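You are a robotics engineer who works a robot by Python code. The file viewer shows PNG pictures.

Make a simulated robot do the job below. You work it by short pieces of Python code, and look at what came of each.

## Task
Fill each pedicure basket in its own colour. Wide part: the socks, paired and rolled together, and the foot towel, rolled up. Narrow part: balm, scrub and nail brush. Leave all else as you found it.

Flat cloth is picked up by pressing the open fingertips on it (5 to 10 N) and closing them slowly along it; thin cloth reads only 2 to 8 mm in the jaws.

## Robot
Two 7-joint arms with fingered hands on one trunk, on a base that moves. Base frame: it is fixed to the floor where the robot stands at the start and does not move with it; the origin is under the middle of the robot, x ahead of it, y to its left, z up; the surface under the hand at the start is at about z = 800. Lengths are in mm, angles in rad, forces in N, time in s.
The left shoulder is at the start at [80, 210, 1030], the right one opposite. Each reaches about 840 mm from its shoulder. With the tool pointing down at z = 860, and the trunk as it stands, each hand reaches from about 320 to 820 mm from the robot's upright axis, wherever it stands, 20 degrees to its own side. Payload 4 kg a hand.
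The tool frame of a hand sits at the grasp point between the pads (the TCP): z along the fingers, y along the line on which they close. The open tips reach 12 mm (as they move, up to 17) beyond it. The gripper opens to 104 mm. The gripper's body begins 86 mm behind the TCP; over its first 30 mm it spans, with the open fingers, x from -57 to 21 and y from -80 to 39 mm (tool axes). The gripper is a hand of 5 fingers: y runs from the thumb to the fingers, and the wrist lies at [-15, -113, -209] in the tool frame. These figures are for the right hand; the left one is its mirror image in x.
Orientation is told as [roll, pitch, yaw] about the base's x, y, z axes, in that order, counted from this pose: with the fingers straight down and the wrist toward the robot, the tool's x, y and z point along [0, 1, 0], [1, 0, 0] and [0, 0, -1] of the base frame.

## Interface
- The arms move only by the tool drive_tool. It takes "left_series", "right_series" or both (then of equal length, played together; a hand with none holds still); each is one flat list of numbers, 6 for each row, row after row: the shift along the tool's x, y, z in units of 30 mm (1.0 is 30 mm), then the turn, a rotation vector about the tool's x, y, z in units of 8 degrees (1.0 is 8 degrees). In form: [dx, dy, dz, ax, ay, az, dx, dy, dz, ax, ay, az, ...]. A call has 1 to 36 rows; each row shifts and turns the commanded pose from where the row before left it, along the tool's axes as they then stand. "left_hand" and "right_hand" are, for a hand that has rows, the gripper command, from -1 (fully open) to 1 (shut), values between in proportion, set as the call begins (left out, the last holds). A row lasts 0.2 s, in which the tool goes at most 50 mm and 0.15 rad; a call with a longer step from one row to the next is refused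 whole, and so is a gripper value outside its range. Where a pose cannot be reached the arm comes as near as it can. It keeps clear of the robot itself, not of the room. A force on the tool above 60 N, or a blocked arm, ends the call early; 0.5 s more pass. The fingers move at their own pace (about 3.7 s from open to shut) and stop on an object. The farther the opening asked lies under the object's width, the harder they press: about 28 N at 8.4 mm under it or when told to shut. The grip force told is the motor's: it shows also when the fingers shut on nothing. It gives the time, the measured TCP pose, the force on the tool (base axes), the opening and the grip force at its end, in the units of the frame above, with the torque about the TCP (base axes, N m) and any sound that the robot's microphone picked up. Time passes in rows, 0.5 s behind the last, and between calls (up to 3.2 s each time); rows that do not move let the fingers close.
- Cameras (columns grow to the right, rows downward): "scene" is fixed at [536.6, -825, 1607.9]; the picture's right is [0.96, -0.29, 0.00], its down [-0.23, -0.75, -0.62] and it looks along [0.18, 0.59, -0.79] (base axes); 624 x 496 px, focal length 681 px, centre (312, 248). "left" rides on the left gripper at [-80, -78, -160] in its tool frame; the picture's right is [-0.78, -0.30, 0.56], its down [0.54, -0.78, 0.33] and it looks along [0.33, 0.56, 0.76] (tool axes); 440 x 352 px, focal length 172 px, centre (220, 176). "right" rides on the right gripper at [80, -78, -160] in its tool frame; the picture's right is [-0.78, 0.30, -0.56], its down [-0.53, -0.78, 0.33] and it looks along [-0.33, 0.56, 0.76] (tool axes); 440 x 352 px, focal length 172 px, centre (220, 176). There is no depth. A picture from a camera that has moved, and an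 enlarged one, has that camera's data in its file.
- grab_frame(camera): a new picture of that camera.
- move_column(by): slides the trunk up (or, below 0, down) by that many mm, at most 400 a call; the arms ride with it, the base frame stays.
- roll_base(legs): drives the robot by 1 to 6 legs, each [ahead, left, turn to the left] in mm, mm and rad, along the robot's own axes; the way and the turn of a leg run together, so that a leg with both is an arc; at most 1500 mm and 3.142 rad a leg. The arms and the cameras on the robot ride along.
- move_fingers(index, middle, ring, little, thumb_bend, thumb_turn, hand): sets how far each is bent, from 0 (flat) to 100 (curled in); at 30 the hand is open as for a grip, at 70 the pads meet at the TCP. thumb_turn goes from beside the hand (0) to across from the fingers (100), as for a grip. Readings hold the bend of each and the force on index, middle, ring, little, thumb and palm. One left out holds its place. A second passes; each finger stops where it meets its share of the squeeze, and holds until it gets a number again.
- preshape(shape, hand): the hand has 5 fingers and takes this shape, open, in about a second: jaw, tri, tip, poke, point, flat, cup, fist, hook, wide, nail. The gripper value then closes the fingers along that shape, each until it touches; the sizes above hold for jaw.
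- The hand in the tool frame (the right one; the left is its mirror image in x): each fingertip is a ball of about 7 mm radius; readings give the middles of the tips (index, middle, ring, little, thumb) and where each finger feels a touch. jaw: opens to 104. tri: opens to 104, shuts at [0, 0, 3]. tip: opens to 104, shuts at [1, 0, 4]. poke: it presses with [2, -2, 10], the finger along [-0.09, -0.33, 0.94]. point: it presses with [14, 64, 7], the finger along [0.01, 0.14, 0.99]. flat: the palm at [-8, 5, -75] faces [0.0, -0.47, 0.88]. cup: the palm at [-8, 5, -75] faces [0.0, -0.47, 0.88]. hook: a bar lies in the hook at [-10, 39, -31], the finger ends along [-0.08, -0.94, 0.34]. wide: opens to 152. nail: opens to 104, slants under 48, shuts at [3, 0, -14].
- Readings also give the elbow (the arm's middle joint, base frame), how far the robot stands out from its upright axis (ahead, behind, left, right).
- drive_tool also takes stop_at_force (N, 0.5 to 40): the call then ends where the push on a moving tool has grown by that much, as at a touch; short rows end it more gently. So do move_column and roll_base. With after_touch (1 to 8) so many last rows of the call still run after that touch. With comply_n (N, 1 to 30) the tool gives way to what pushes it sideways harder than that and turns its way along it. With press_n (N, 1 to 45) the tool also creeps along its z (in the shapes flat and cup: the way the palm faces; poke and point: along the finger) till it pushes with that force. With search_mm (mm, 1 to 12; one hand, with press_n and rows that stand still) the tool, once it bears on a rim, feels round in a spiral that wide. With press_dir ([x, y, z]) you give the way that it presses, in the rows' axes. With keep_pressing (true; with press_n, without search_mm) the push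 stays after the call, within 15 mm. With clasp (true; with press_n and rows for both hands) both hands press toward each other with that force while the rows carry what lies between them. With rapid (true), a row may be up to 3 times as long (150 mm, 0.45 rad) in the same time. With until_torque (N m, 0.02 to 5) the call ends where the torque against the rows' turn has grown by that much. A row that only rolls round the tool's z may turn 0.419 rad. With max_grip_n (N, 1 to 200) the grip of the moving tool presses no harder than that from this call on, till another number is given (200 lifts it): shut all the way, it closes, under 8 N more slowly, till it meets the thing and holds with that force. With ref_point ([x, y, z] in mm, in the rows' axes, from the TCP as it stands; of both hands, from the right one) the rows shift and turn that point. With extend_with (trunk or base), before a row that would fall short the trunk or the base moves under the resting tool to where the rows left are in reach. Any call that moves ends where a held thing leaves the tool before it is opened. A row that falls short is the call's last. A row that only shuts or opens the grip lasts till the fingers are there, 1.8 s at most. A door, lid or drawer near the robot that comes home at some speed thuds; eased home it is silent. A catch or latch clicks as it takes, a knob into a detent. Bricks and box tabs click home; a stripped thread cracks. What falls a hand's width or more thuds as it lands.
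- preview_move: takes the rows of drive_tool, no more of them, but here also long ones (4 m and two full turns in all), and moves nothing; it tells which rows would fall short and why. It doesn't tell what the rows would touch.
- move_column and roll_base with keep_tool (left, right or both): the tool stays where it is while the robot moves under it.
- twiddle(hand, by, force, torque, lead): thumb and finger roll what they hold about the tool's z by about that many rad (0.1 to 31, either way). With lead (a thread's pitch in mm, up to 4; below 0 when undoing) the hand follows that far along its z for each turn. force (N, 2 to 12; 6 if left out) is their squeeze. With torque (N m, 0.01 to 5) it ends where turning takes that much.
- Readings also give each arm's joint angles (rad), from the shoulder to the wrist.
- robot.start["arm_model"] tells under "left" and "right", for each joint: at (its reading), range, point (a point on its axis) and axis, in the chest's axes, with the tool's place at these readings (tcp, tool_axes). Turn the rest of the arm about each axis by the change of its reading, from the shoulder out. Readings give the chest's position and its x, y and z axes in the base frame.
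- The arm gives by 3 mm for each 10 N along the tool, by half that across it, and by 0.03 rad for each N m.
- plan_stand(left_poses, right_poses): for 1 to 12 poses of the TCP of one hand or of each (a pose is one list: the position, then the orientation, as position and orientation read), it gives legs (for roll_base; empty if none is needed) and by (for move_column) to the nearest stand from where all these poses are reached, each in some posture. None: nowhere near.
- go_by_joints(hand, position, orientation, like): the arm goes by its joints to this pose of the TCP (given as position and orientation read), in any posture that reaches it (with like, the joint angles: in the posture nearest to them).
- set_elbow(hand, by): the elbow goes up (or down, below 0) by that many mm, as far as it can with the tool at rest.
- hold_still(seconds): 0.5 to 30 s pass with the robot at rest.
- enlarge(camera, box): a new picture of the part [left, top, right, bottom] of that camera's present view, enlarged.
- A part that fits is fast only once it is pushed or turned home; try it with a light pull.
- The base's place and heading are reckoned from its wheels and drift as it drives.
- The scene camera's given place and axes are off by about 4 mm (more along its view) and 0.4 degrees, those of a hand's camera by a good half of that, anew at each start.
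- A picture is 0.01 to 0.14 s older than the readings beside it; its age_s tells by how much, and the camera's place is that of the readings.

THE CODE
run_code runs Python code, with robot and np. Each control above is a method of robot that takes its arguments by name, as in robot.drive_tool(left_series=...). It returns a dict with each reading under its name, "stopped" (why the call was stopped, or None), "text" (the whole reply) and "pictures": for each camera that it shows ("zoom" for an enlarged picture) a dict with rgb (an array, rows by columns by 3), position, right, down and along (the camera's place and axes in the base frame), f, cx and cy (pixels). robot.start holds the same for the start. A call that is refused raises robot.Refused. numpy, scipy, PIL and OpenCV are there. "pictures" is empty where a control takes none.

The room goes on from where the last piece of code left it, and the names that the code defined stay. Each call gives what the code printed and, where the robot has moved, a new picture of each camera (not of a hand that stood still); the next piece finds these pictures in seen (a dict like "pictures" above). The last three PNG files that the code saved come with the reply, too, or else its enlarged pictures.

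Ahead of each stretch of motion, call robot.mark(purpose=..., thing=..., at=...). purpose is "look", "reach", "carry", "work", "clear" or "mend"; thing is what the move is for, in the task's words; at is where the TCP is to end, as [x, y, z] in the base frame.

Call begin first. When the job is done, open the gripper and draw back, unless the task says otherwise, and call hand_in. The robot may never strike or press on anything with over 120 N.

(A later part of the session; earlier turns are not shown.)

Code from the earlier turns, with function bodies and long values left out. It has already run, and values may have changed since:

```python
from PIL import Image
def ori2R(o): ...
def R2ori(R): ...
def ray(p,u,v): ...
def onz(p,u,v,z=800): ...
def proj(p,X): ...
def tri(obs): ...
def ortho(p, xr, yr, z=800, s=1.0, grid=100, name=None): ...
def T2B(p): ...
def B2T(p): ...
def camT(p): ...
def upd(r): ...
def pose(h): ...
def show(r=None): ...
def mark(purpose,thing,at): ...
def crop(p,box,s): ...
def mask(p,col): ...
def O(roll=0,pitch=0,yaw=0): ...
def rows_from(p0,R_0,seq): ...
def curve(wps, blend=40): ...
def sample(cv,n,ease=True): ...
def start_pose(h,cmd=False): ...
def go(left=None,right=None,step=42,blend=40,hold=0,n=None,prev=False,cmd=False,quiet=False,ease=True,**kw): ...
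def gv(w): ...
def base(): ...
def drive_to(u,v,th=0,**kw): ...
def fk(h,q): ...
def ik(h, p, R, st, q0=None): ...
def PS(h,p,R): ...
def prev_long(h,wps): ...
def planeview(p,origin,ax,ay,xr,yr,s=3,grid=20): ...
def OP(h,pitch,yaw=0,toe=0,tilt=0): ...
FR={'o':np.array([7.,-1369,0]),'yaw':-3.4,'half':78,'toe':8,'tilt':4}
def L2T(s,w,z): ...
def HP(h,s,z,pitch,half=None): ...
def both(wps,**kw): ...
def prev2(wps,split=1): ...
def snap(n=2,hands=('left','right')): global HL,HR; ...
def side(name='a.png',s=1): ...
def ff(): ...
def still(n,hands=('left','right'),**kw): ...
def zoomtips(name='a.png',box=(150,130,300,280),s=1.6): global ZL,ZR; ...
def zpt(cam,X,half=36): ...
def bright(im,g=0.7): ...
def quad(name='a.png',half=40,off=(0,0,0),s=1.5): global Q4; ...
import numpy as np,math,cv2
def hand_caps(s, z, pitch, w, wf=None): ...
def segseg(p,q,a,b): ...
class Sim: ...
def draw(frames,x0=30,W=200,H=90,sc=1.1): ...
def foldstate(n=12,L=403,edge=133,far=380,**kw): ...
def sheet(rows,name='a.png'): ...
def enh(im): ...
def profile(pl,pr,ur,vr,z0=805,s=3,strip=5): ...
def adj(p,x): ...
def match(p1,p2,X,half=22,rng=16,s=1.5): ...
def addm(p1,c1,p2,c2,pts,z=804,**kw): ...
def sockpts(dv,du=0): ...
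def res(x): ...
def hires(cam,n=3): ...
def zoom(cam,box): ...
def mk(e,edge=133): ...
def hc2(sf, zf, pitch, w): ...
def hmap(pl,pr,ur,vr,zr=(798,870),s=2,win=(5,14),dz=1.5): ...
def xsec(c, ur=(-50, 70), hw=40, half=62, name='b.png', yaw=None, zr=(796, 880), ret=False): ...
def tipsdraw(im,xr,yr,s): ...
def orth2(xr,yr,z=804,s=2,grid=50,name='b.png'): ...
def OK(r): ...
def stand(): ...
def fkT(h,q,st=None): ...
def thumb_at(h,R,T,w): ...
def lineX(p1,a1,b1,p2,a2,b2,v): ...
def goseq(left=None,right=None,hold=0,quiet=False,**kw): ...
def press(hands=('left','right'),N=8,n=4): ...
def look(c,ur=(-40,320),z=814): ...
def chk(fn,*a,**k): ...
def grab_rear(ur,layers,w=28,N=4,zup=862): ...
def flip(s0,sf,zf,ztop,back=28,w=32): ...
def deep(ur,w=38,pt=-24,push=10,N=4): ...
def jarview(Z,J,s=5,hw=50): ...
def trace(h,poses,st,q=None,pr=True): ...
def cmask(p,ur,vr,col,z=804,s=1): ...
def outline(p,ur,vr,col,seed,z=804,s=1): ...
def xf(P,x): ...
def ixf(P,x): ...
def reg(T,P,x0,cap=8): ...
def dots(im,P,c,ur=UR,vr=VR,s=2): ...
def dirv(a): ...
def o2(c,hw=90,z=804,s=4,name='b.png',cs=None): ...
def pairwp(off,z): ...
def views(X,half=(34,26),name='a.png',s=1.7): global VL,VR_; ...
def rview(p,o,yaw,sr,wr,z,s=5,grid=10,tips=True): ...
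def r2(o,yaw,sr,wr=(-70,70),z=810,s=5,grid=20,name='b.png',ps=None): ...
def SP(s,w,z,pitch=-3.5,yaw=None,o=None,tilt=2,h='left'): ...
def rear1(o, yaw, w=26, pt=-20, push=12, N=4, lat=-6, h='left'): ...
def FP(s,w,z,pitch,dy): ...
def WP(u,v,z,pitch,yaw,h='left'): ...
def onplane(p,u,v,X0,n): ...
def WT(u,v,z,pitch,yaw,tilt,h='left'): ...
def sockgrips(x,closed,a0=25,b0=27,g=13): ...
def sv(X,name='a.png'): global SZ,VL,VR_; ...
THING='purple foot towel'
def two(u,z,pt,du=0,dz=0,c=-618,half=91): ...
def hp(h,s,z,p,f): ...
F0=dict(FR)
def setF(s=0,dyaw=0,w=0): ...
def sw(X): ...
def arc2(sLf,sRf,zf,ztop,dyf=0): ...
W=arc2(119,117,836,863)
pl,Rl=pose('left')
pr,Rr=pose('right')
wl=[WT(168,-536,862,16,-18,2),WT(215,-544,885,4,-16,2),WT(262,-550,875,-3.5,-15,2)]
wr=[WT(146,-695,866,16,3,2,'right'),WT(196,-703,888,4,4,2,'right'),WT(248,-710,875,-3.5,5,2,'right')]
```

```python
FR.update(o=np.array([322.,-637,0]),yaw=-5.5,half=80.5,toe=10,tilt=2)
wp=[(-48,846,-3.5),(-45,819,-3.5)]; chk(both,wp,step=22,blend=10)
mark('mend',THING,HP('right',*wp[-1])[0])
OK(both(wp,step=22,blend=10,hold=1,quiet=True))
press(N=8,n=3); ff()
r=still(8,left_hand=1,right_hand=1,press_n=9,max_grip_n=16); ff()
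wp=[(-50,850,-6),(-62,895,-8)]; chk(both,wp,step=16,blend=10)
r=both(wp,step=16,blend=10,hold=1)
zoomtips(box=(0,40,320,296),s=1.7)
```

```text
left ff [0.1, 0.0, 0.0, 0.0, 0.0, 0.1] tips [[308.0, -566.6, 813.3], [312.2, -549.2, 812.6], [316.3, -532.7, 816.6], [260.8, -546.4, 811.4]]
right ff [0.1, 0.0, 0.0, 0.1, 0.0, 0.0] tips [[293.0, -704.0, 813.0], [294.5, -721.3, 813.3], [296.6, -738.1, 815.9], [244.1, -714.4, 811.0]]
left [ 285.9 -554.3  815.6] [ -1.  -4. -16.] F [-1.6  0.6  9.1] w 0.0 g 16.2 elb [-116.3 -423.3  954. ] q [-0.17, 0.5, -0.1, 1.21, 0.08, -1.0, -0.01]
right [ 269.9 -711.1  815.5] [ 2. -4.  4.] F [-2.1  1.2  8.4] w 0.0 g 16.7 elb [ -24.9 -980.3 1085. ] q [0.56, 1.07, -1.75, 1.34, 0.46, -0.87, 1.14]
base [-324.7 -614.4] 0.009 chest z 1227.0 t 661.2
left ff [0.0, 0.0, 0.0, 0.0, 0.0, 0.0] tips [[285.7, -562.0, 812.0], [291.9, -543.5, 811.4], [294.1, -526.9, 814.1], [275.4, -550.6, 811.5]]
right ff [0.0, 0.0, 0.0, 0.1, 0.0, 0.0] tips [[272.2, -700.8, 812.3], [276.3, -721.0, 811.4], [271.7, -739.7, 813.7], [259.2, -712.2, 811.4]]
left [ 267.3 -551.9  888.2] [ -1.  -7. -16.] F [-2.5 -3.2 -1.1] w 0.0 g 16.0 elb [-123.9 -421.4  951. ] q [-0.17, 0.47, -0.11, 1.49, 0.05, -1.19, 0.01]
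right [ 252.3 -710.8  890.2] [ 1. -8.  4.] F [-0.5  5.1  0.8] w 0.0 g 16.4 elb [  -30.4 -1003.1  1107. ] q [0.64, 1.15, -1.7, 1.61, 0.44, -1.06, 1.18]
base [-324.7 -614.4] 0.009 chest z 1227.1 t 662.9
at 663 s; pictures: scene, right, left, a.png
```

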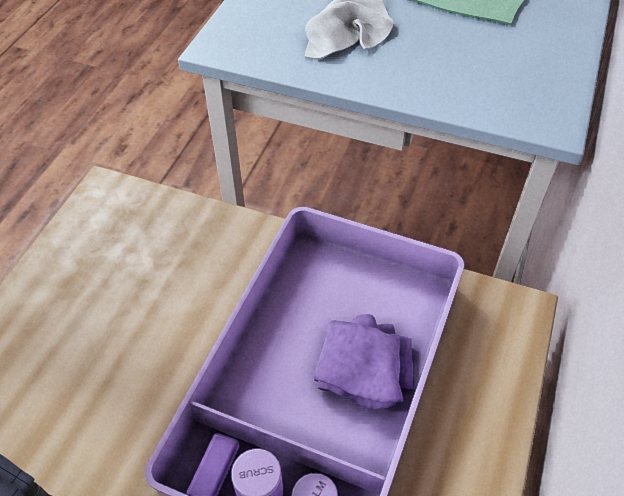

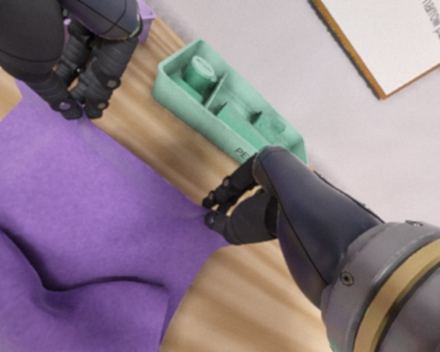

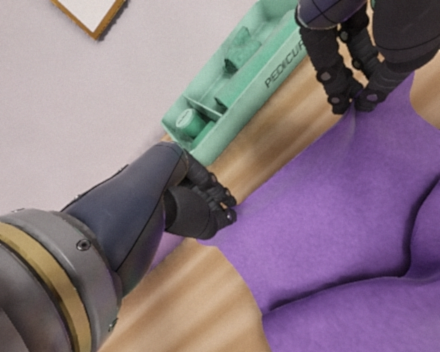

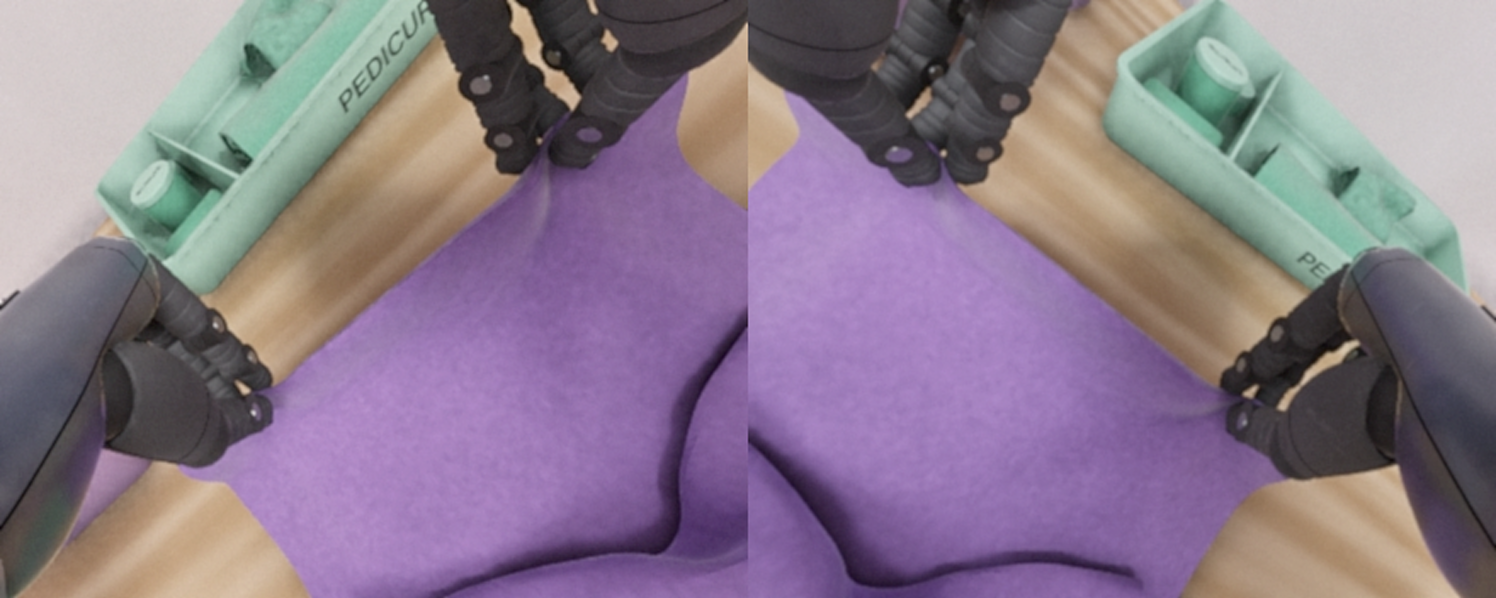

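```python
FR.update(o=np.array([0.,-620,0]),yaw=0,half=78.3,toe=10,tilt=2)
wp=[(262,960,-12),(315,1080,-17),(380,1168,-20)]
chk(both,wp,step=30,blend=30)
mark('mend',THING,HP('right',*wp[-1])[0])
r=both(wp,step=26,blend=30,hold=4)
pL=zoom('left',[250,180,440,332]); pR=zoom('right',[0,180,190,332])
Image.fromarray(np.hstack([bright(ortho(p,(230,470),(-800,-430),z=835,s=2,grid=20),.85) for p in(pL,pR)])).save('b.png')
S=zoom('scene',[0,330,208,496]); Image.fromarray(bright(S['rgb'])).save('c.png')
```

```text
left [ 379.1 -540.2 1168. ] [  2. -20. -11.] F [-0.3 -1.9 -0.5] w 0.0 g 16.4 elb [  23.3 -446.4 1090. ] q [-0.17, 1.17, -0.07, 1.25, 0.01, -1.42, 0.04]
right [ 379.1 -697.7 1167.7] [ -2. -19.  11.] F [ 1.7  3.9 -1.1] w 0.0 g 16.3 elb [  24.1 -967.4 1250. ] q [0.44, 1.67, -1.32, 1.26, 0.95, -1.07, 0.72]
base [-324.7 -614.4] 0.009 chest z 1225.6 t 667.8
at 669 s; pictures: scene, right, left, b.png, c.png
```

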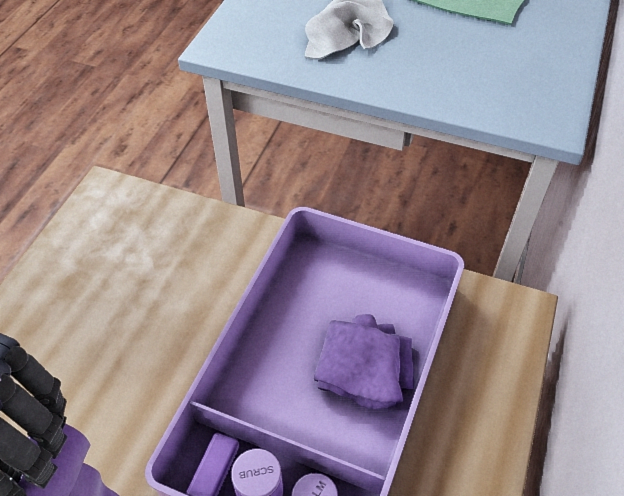

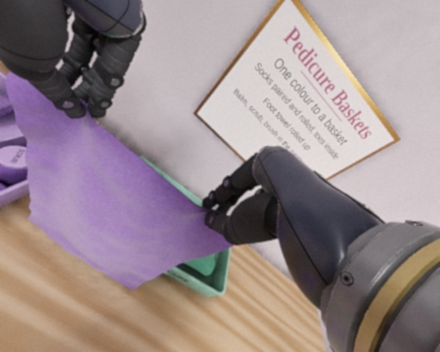

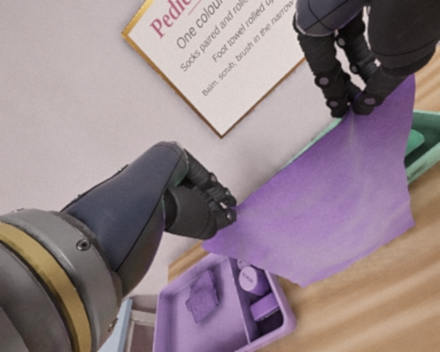

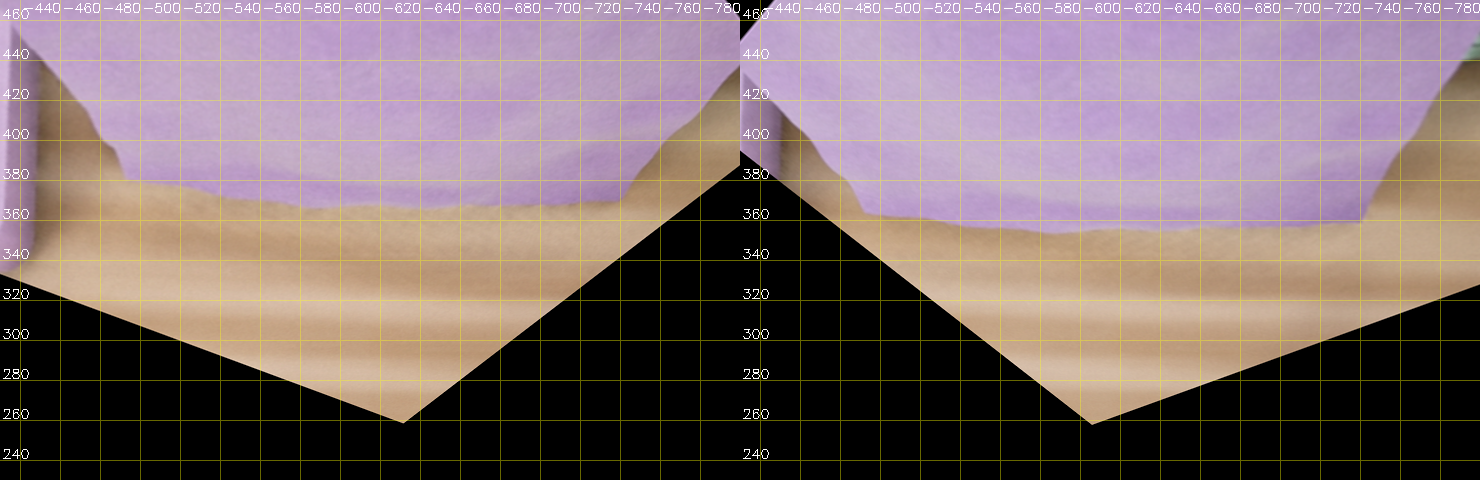

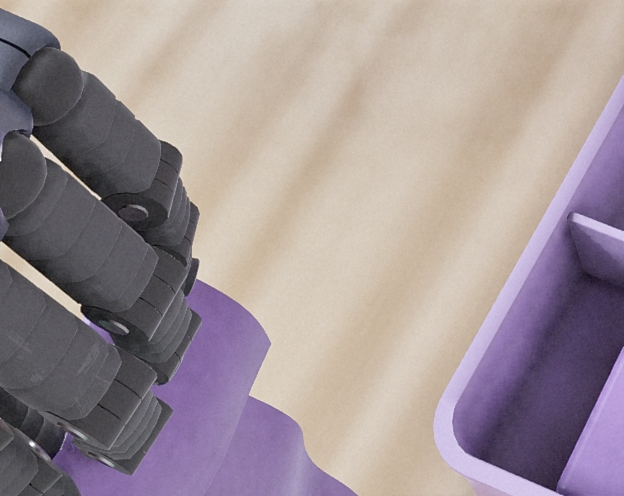

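```python
FR.update(half=78.0)
wp=[(396,1147,-20),(388,1126,-20),(318,1114,-19),(255,1068,-17),(160,977,-13),(75,894,-8),(26,851,-4)]
chk(both,wp,step=26,blend=18)
mark('work',THING,HP('right',*wp[-1])[0])
r=both(wp,step=25,blend=18,hold=1)
snap(2); zoomtips(box=(0,40,320,296),s=1.7)
orth2((-40,400),(-810,-430),z=804.5,s=1.8,grid=50)
xsec(L2T(35,0,825),ur=(-55,65),hw=60,name='c.png',zr=(796,870))
```

```text
left [  24.7 -543.3  852.5] [ -1.  -4. -10.] F [-0.7 -1.8  0.1] w 0.0 g 16.2 elb [-344.6 -366.6  948. ] q [-0.31, -0.31, -0.24, 2.17, -0.29, -1.19, 0.36]
right [  27.3 -698.   849.5] [ 1. -4. 10.] F [-0.4  2.9  2. ] w 0.0 g 15.8 elb [  -91.8 -1037.7  1077. ] q [0.92, 1.0, -2.28, 2.18, -0.02, -1.32, 1.53]
base [-324.7 -614.4] 0.009 chest z 1227.4 t 677.4
at 677 s; pictures: scene, right, left, a.png, b.png, c.png
```

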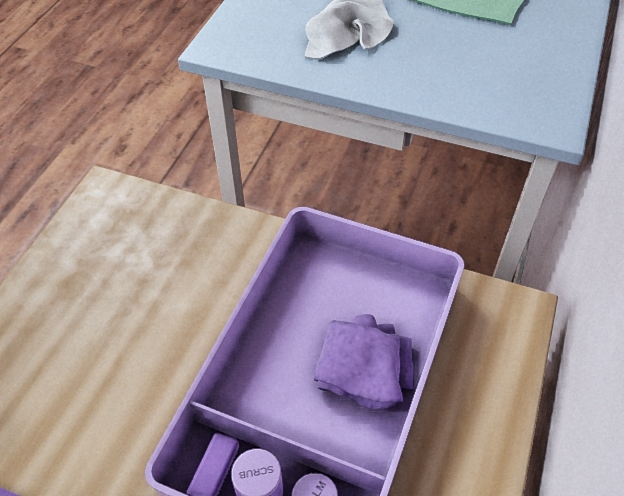

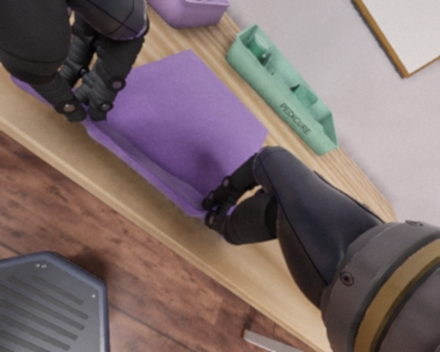

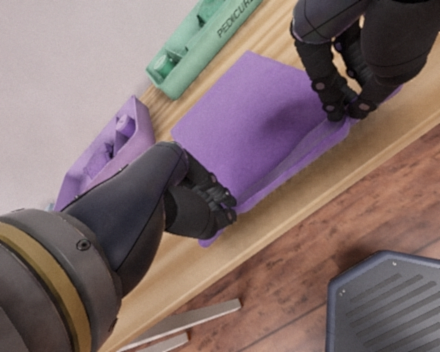

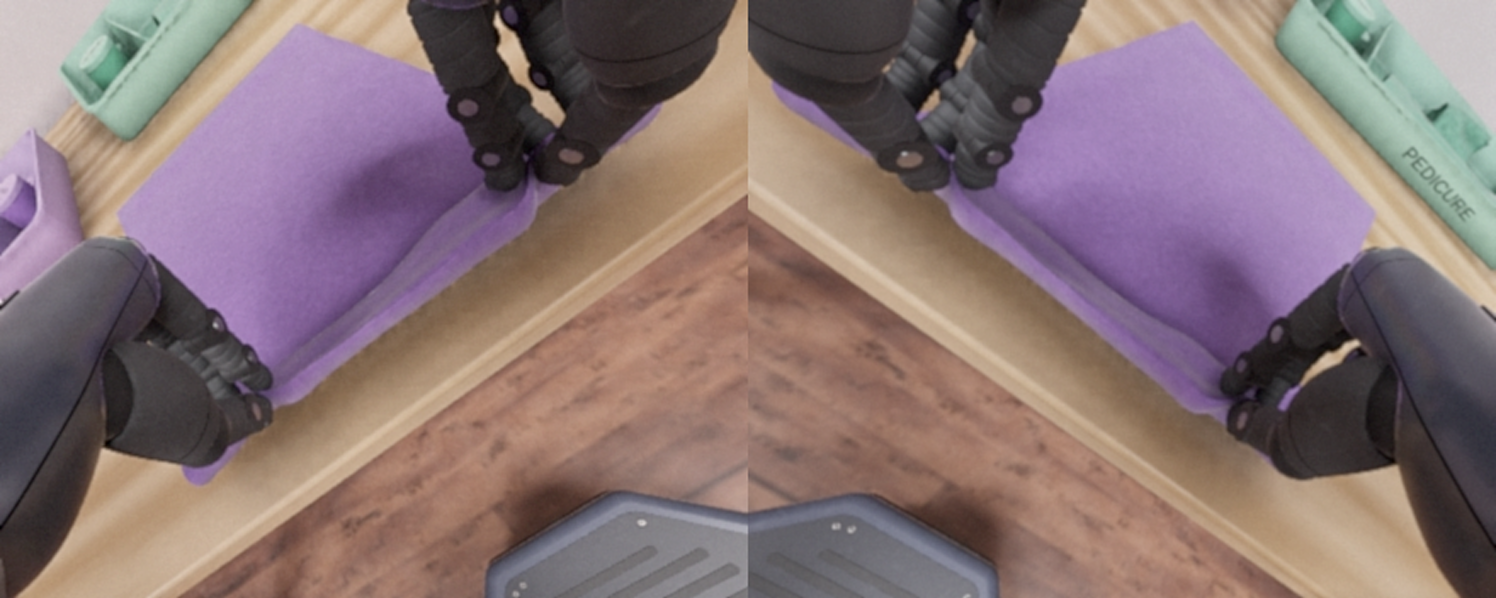

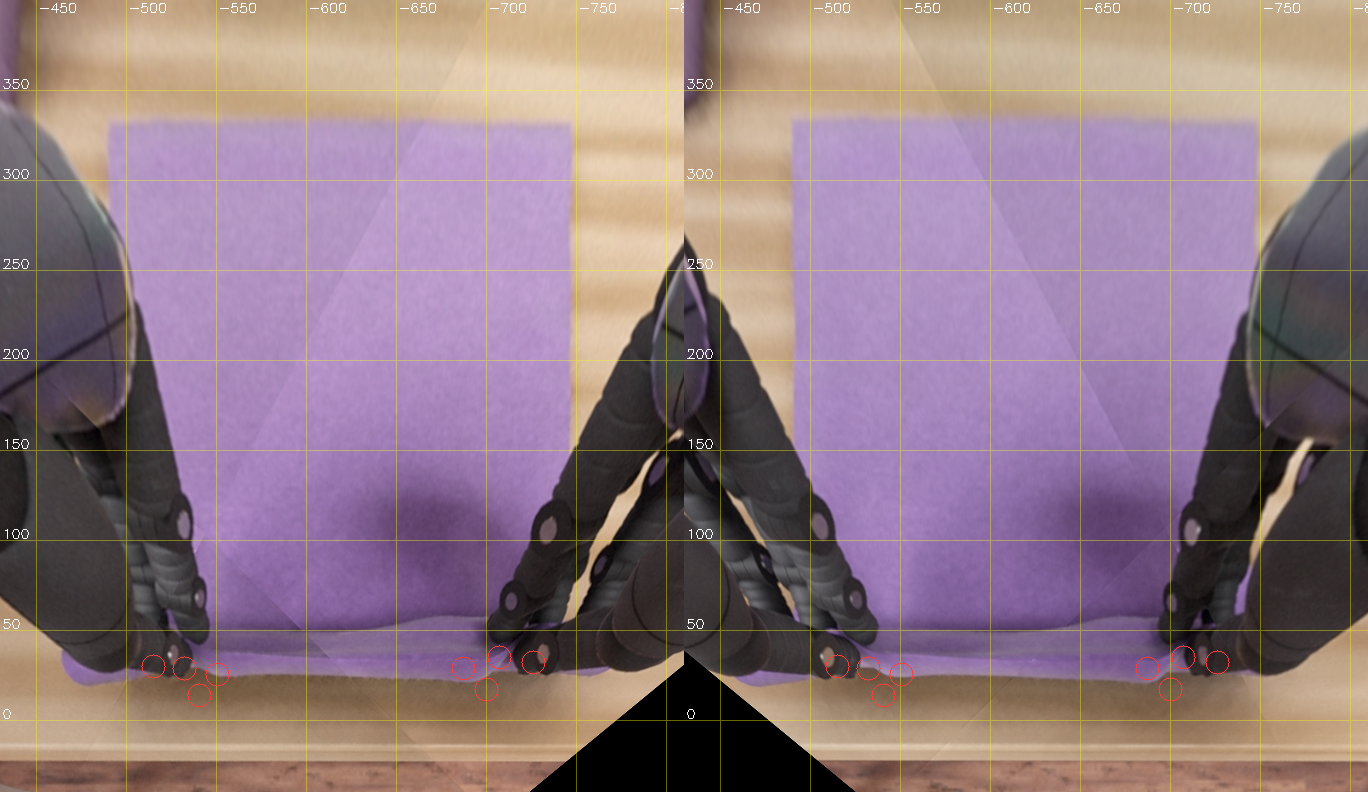

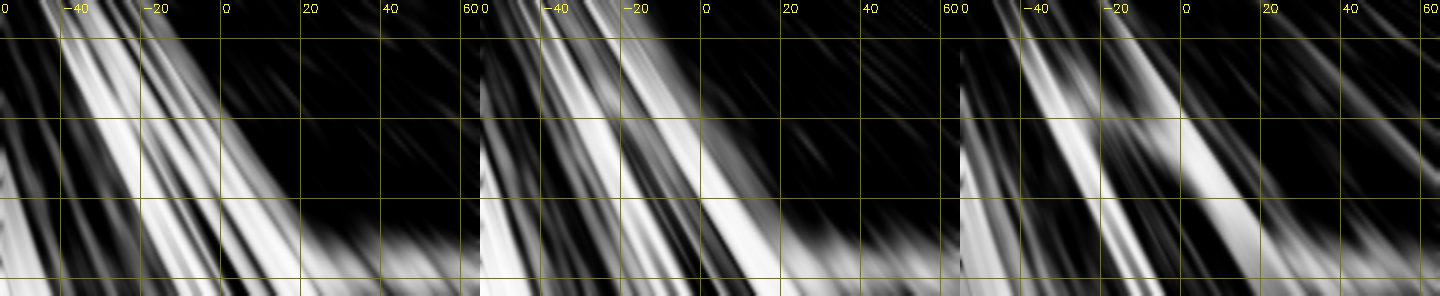

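```python
wp=[(46,859,6),(68,857,15),(90,844,21),(103,830,23)]
chk(both,wp,step=16,blend=10)
mark('work',THING,HP('right',*wp[-1])[0])
r=both(wp,step=16,blend=10,hold=1)
look(78,ur=(-20,360))
```

```text
left [ 102.5 -542.   830.1] [ -6.  23. -11.] F [-1.4 -0.8 -0.1] w 0.0 g 16.0 elb [-174.3 -414.1  934. ] q [-0.19, 0.29, -0.12, 1.67, 0.1, -1.69, 0.19]
right [ 103.  -697.7  829.9] [ 6. 23. 11.] F [2.  1.4 3. ] w 0.0 g 16.1 elb [  -36.6 -1011.4  1109. ] q [0.68, 1.15, -1.81, 1.68, 0.96, -1.17, 1.0]
base [-324.7 -614.4] 0.009 chest z 1226.4 t 680.5
at 680 s; pictures: scene, right, left, a.png, b.png, c.png
```

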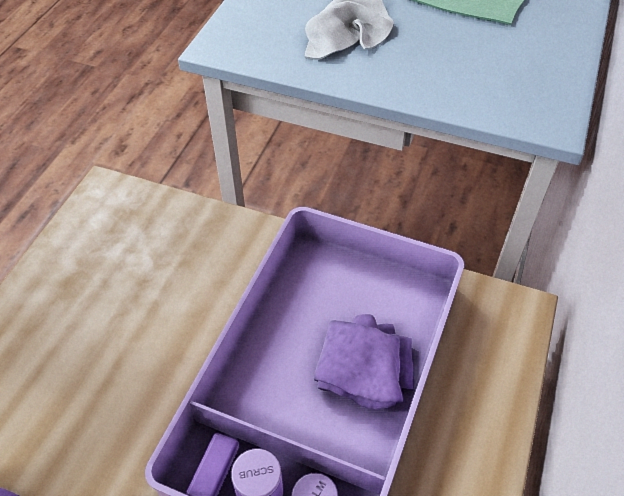

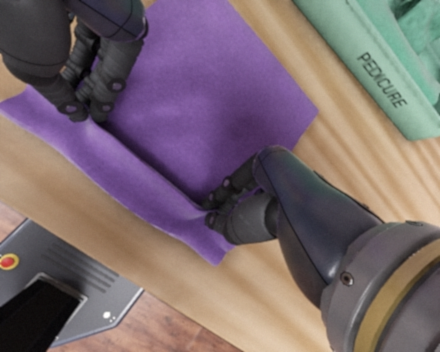

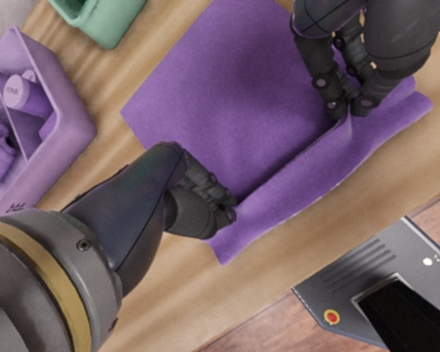

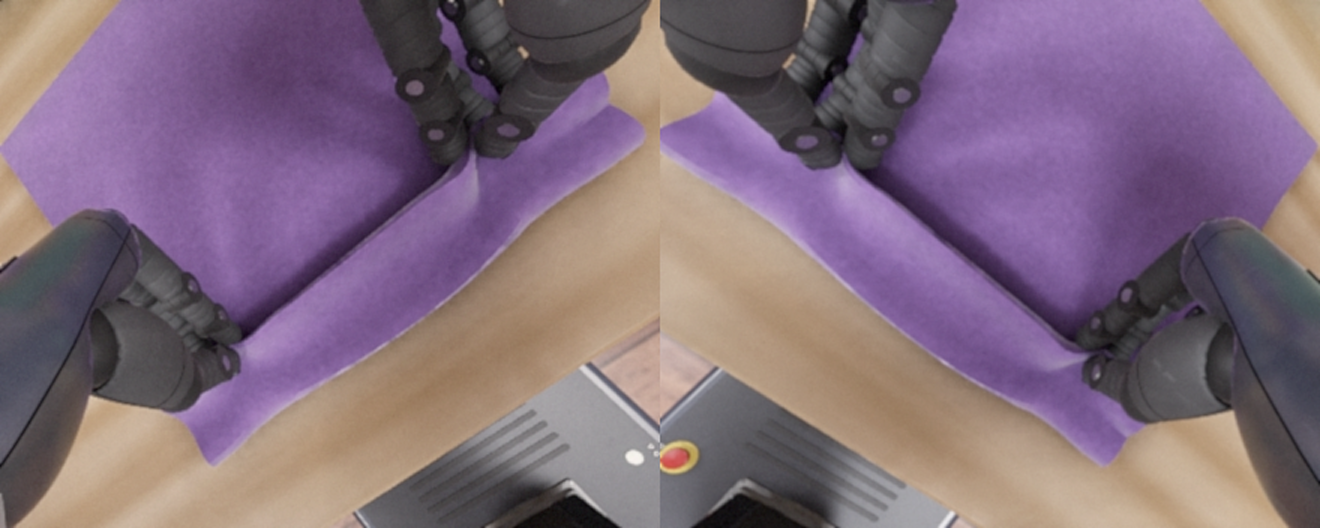

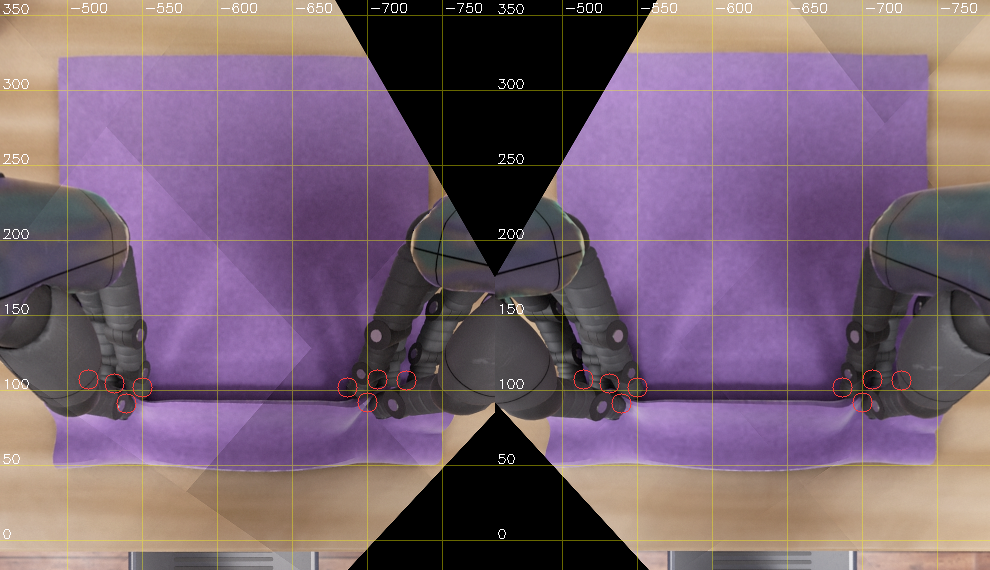

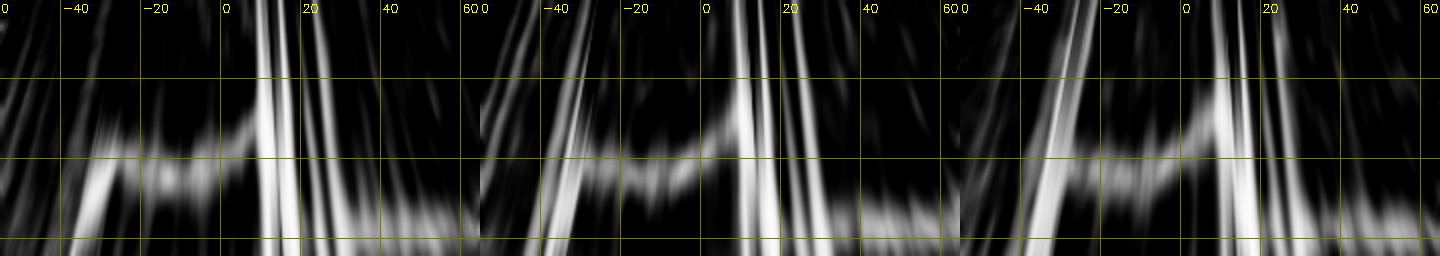

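```python
OK(both([(109,826,23)],n=2,ease=False,quiet=True))
mark('clear',THING,HP('right',70,860,0)[0])
r=both([(110,829,23)],n=1,hold=3,left_hand=gv(28),right_hand=gv(28),quiet=True)
FR.update(half=80.5)
r=both([(115,847,18),(72,860,-4)],step=22,blend=10,hold=1,left_hand=gv(28),right_hand=gv(28))
look(78,ur=(-20,360))
```

```text
left [  72.9 -539.8  859.9] [ -1.  -4. -10.] F [-0.5 -0.6  0.9] w 27.5 g 0.1 elb [-298.8 -386.1  932. ] q [-0.24, -0.13, -0.2, 2.08, -0.17, -1.25, 0.25]
right [  72.6 -700.4  859.8] [ 1. -3. 10.] F [0.  2.  0.9] w 27.5 g 0.0 elb [  -79.  -1038.1  1090. ] q [0.87, 1.06, -2.1, 2.1, 0.17, -1.24, 1.42]
base [-324.7 -614.4] 0.009 chest z 1227.1 t 685.2
at 685 s; pictures: scene, right, left, a.png, b.png, c.png
```

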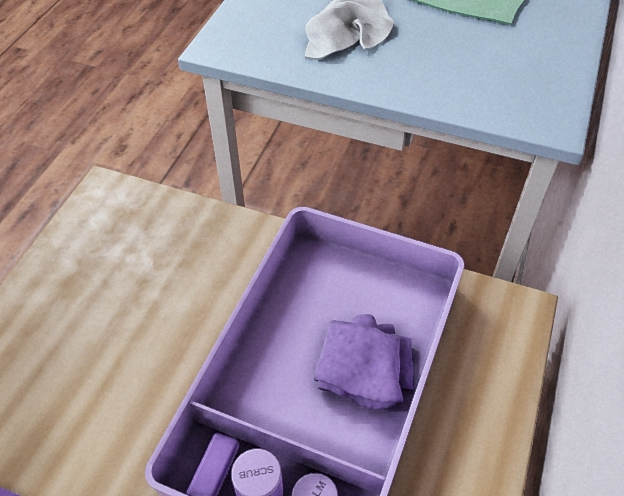

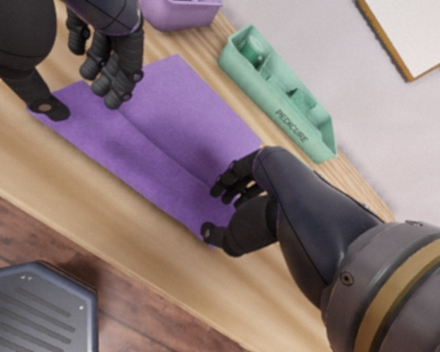

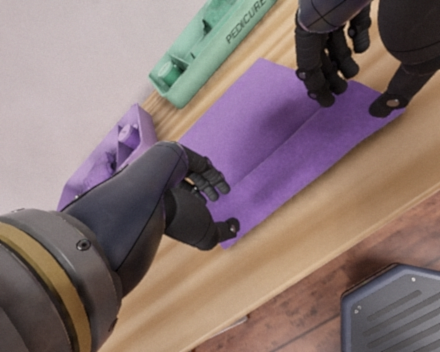

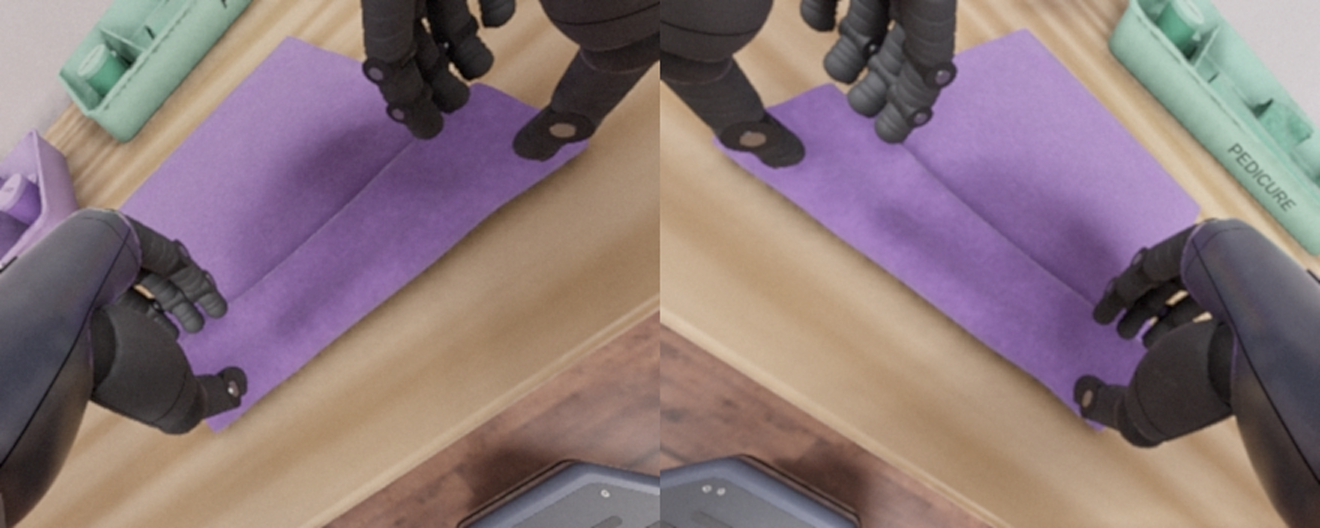

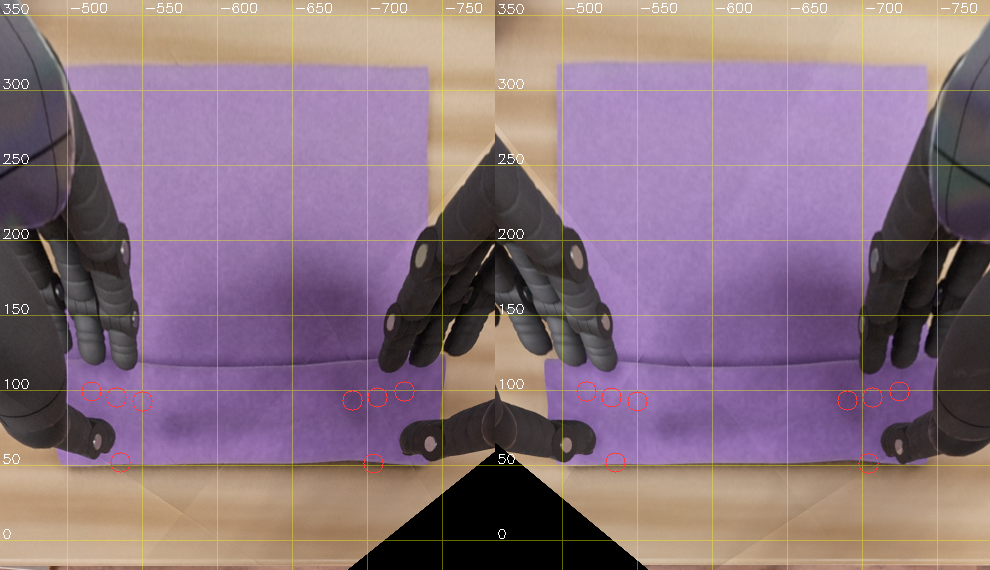

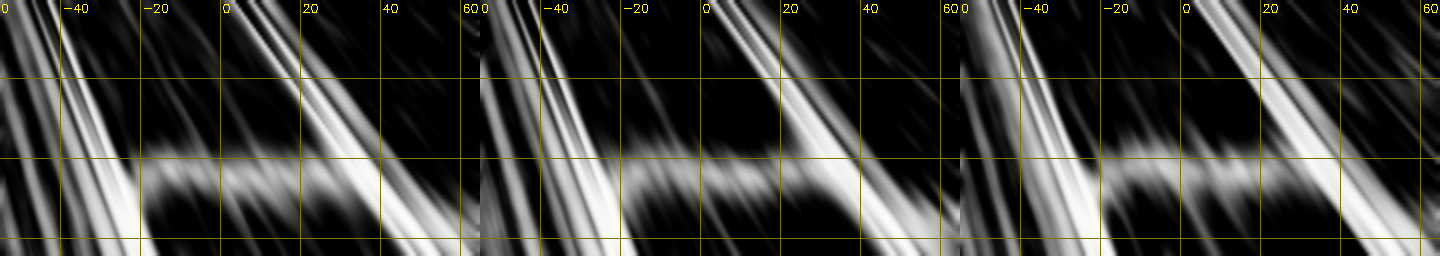

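```python
F0=dict(FR); setF()
s0,z0,pt0=grab_rear(52,2.3,w=28,N=4)
zoomtips(box=(0,40,320,296),s=1.7)
```

```text
left ff [0.0, 0.0, 0.0, 0.1, 0.0, 0.0] tips [[81.0, -548.8, 817.1], [84.8, -532.8, 817.1], [88.4, -516.2, 821.6], [41.7, -535.7, 809.9]]
right ff [0.1, 0.0, 0.0, 0.0, 0.0, 0.0] tips [[82.2, -689.5, 818.4], [84.9, -705.5, 817.6], [88.6, -723.9, 821.5], [41.4, -703.8, 811.0]]
left [  62.1 -539.7  819.3] [ -0. -11. -10.] F [-1.4 -0.1  4. ] w 0.0 g 15.9 elb [-352.4 -371.1  949. ] q [-0.26, -0.33, -0.21, 2.01, -0.32, -0.88, 0.34]
right [  62.  -700.5  820. ] [  0. -11.  10.] F [1.8 2.5 4.7] w 0.0 g 15.8 elb [ -103.8 -1036.7  1064. ] q [0.95, 0.95, -2.34, 2.03, -0.23, -1.19, 1.58]
base [-324.8 -614.5] 0.009 chest z 1227.1 t 690.4
left ff [0.1, 0.1, 0.0, 0.0, 0.1, 0.0] tips [[64.7, -543.9, 815.0], [67.8, -529.5, 815.8], [67.0, -513.2, 819.3], [61.6, -536.0, 817.2]]
right ff [0.1, 0.0, 0.0, 0.0, 0.1, 0.0] tips [[64.4, -692.0, 816.9], [64.6, -711.4, 817.3], [67.8, -727.1, 819.5], [62.1, -701.6, 819.1]]
at 690 s; pictures: scene, right, left, a.png
```

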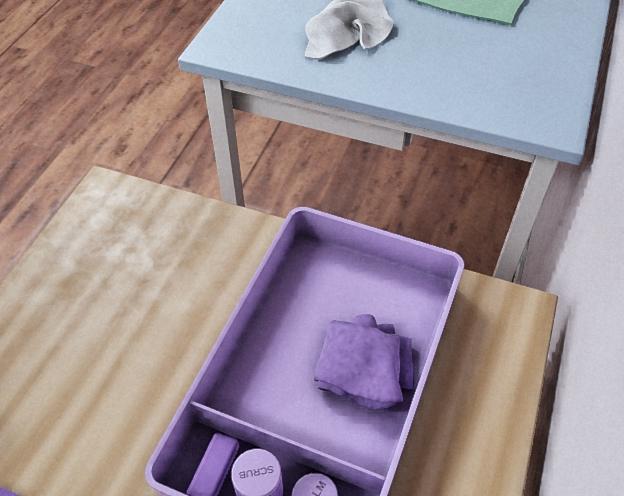

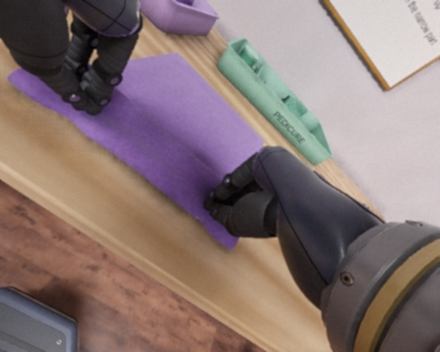

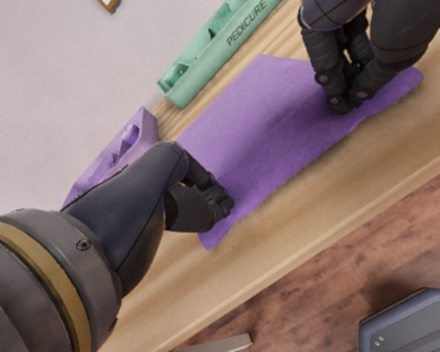

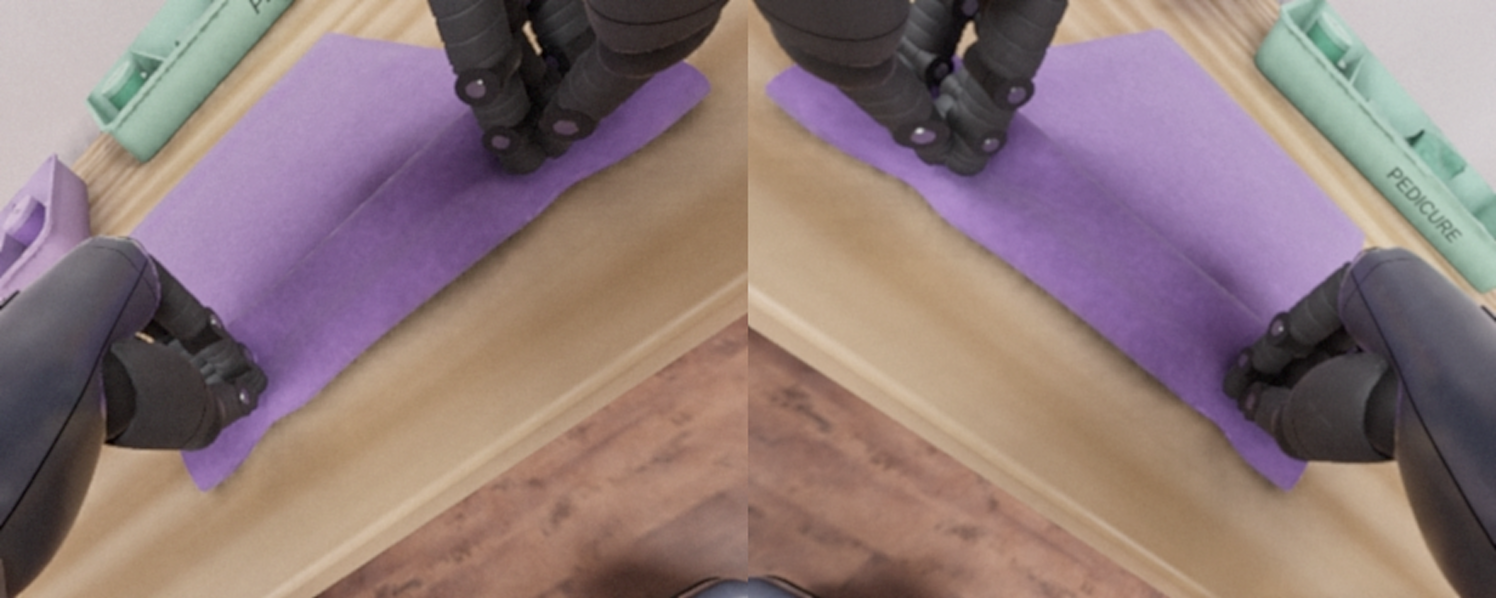

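```python
mark('mend',THING,HP('right',50,848,-19)[0])
r=both([(60,834,-13)],n=1,quiet=True)
r=both([(50,848,-19)],n=3,hold=2,ease=False,left_hand=gv(30),right_hand=gv(30))
look(70,ur=(-20,360))
```

```text
left [  50.8 -538.9  849. ] [  1. -19. -10.] F [ 0.4 -0.8  0. ] w 29.4 g 0.1 elb [-385.4 -362.1  966. ] q [-0.25, -0.46, -0.28, 2.1, -0.53, -0.75, 0.47]
right [  49.5 -700.2  847.9] [ -1. -19.  11.] F [-0.5  1.8  1.2] w 29.1 g 0.2 elb [ -112.6 -1038.3  1059. ] q [0.99, 0.93, -2.46, 2.11, -0.46, -1.31, 1.64]
base [-324.7 -614.4] 0.009 chest z 1227.1 t 692.3
at 692 s; pictures: scene, right, left, a.png, b.png, c.png
```

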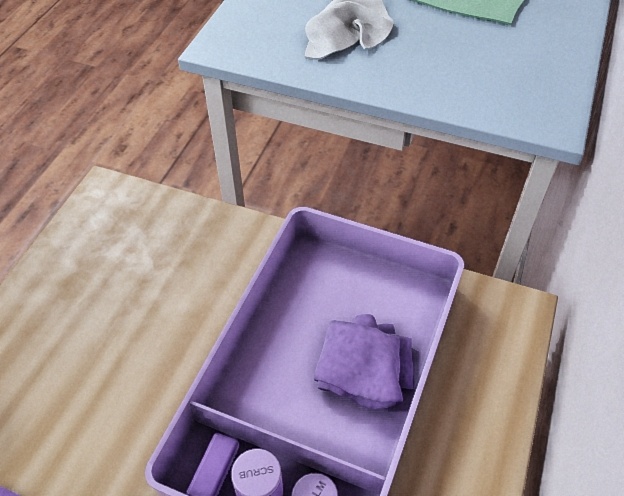

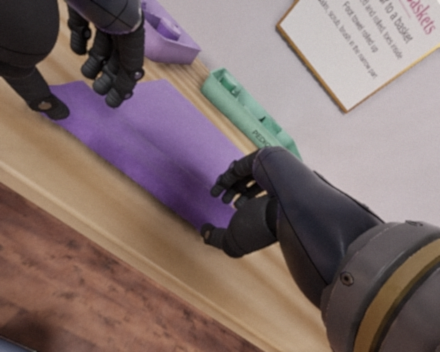

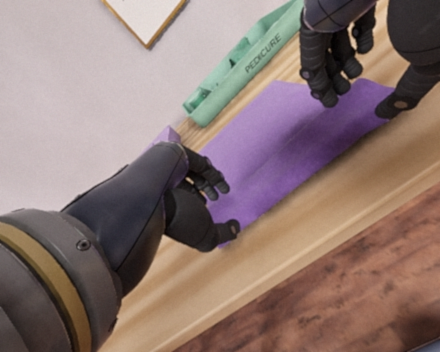

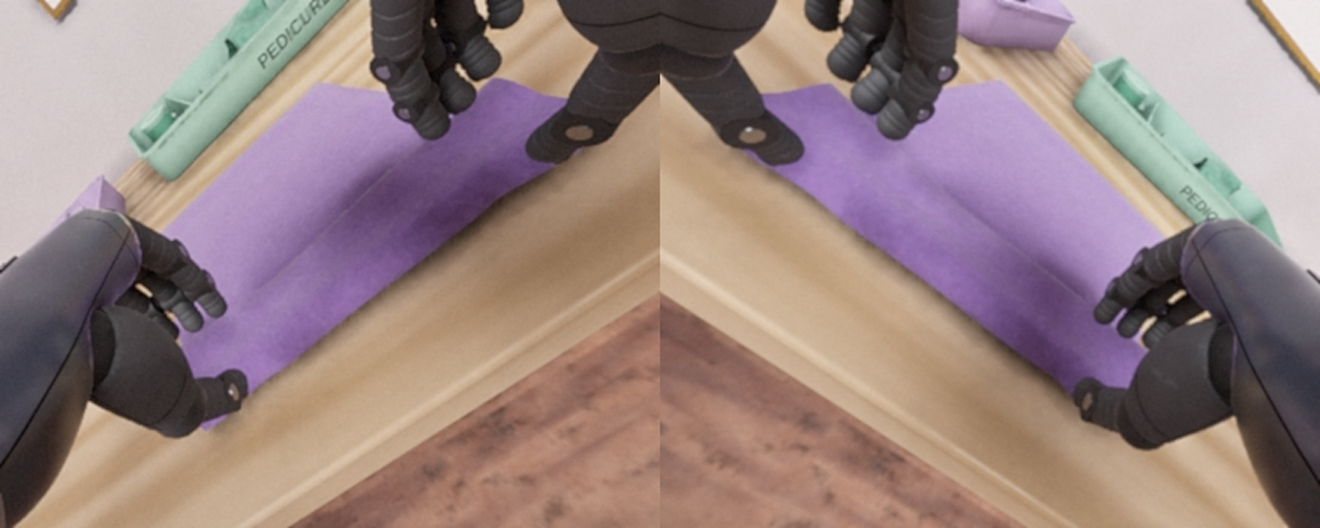

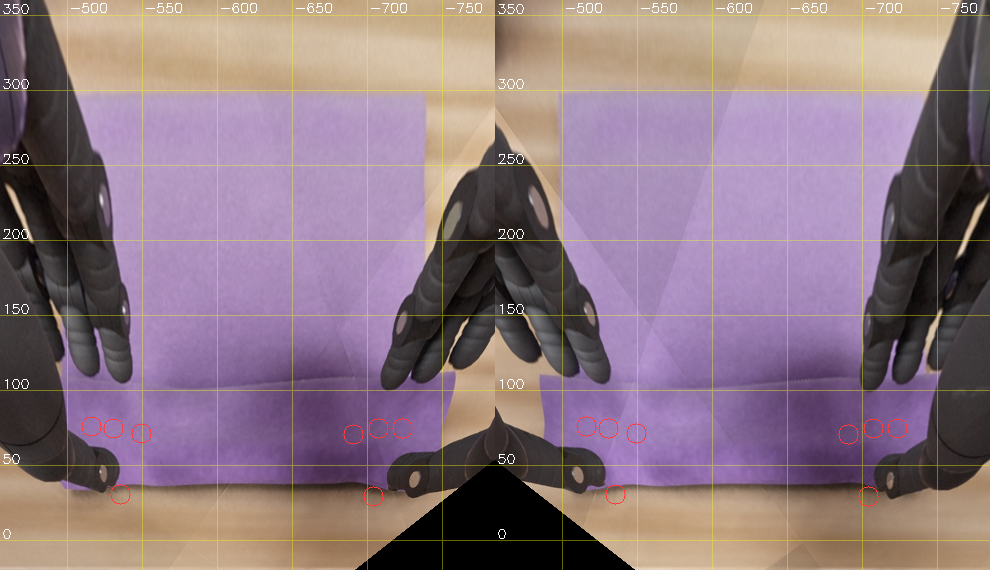

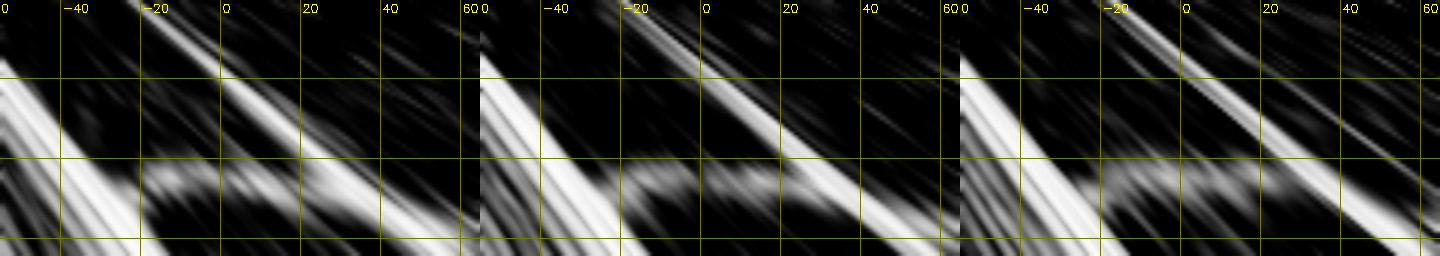

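```python
def deep2(ur,w=38,pt=-24,push=10,N=4,purpose='work'):
    a=np.radians(-pt);s=ur-11+(w/2+8)*np.cos(a)-3*np.sin(a); z=810.3+(w/2+8)*np.sin(a)+3*np.cos(a)
    wp=[(s,z+1.5,pt)] if pose('left')[0][2]<z+36 else [(s-3,z+32,pt+3),(s,z+1.5,pt)]
    chk(both,wp,step=24,blend=8)
    mark(purpose,THING,HP('right',s,z,pt)[0])
    OK(both(wp,step=20,blend=8,hold=1,left_hand=gv(w),right_hand=gv(w),quiet=True))
    press(N=N,n=3); ff()
    W={h:[(HP(h,s+push,pose(h)[0][2]-1.5,pt))] for h in('left','right')}
    r=go(**W,n=int(w/5.6),ease=False,hold=2,left_hand=1,right_hand=1,press_n=N,max_grip_n=16); ff(); return s+push
s0=deep2(41,w=30,pt=-15.5,push=9,N=5,purpose='mend')
zoomtips(box=(0,40,320,296),s=1.7)
```

```text
left ff [0.1, 0.0, 0.0, 0.1, 6.5, 0.0] tips [[71.9, -551.2, 820.0], [75.7, -534.0, 820.5], [77.2, -518.0, 824.9], [31.2, -536.5, 809.5]]
right ff [0.0, 0.1, 0.0, 0.1, 1.4, 0.0] tips [[73.0, -691.0, 820.8], [76.7, -707.9, 821.0], [77.3, -723.6, 825.7], [31.0, -704.2, 810.0]]
left [  61.4 -538.9  818.3] [  1. -15. -10.] F [-0.5 -1.8  5.1] w 0.0 g 16.0 elb [-369.  -367.3  957. ] q [-0.25, -0.39, -0.23, 2.0, -0.43, -0.75, 0.42]
right [  59.7 -699.7  820.3] [ -1. -15.  11.] F [-2.   1.1  5.7] w 0.0 g 15.9 elb [ -110.  -1035.1  1056. ] q [0.97, 0.92, -2.41, 2.02, -0.37, -1.22, 1.62]
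base [-324.7 -614.4] 0.009 chest z 1227.1 t 696.9
left ff [0.1, 0.1, 0.0, 0.0, 0.1, 0.0] tips [[65.7, -547.3, 815.3], [70.2, -528.9, 817.8], [67.5, -511.5, 819.1], [65.1, -537.0, 818.6]]
right ff [0.1, 0.0, 0.0, 0.0, 0.0, 0.0] tips [[62.5, -692.3, 815.9], [66.6, -709.0, 817.5], [66.3, -727.2, 820.6], [48.1, -701.4, 813.0]]
at 697 s; pictures: scene, right, left, a.png
```

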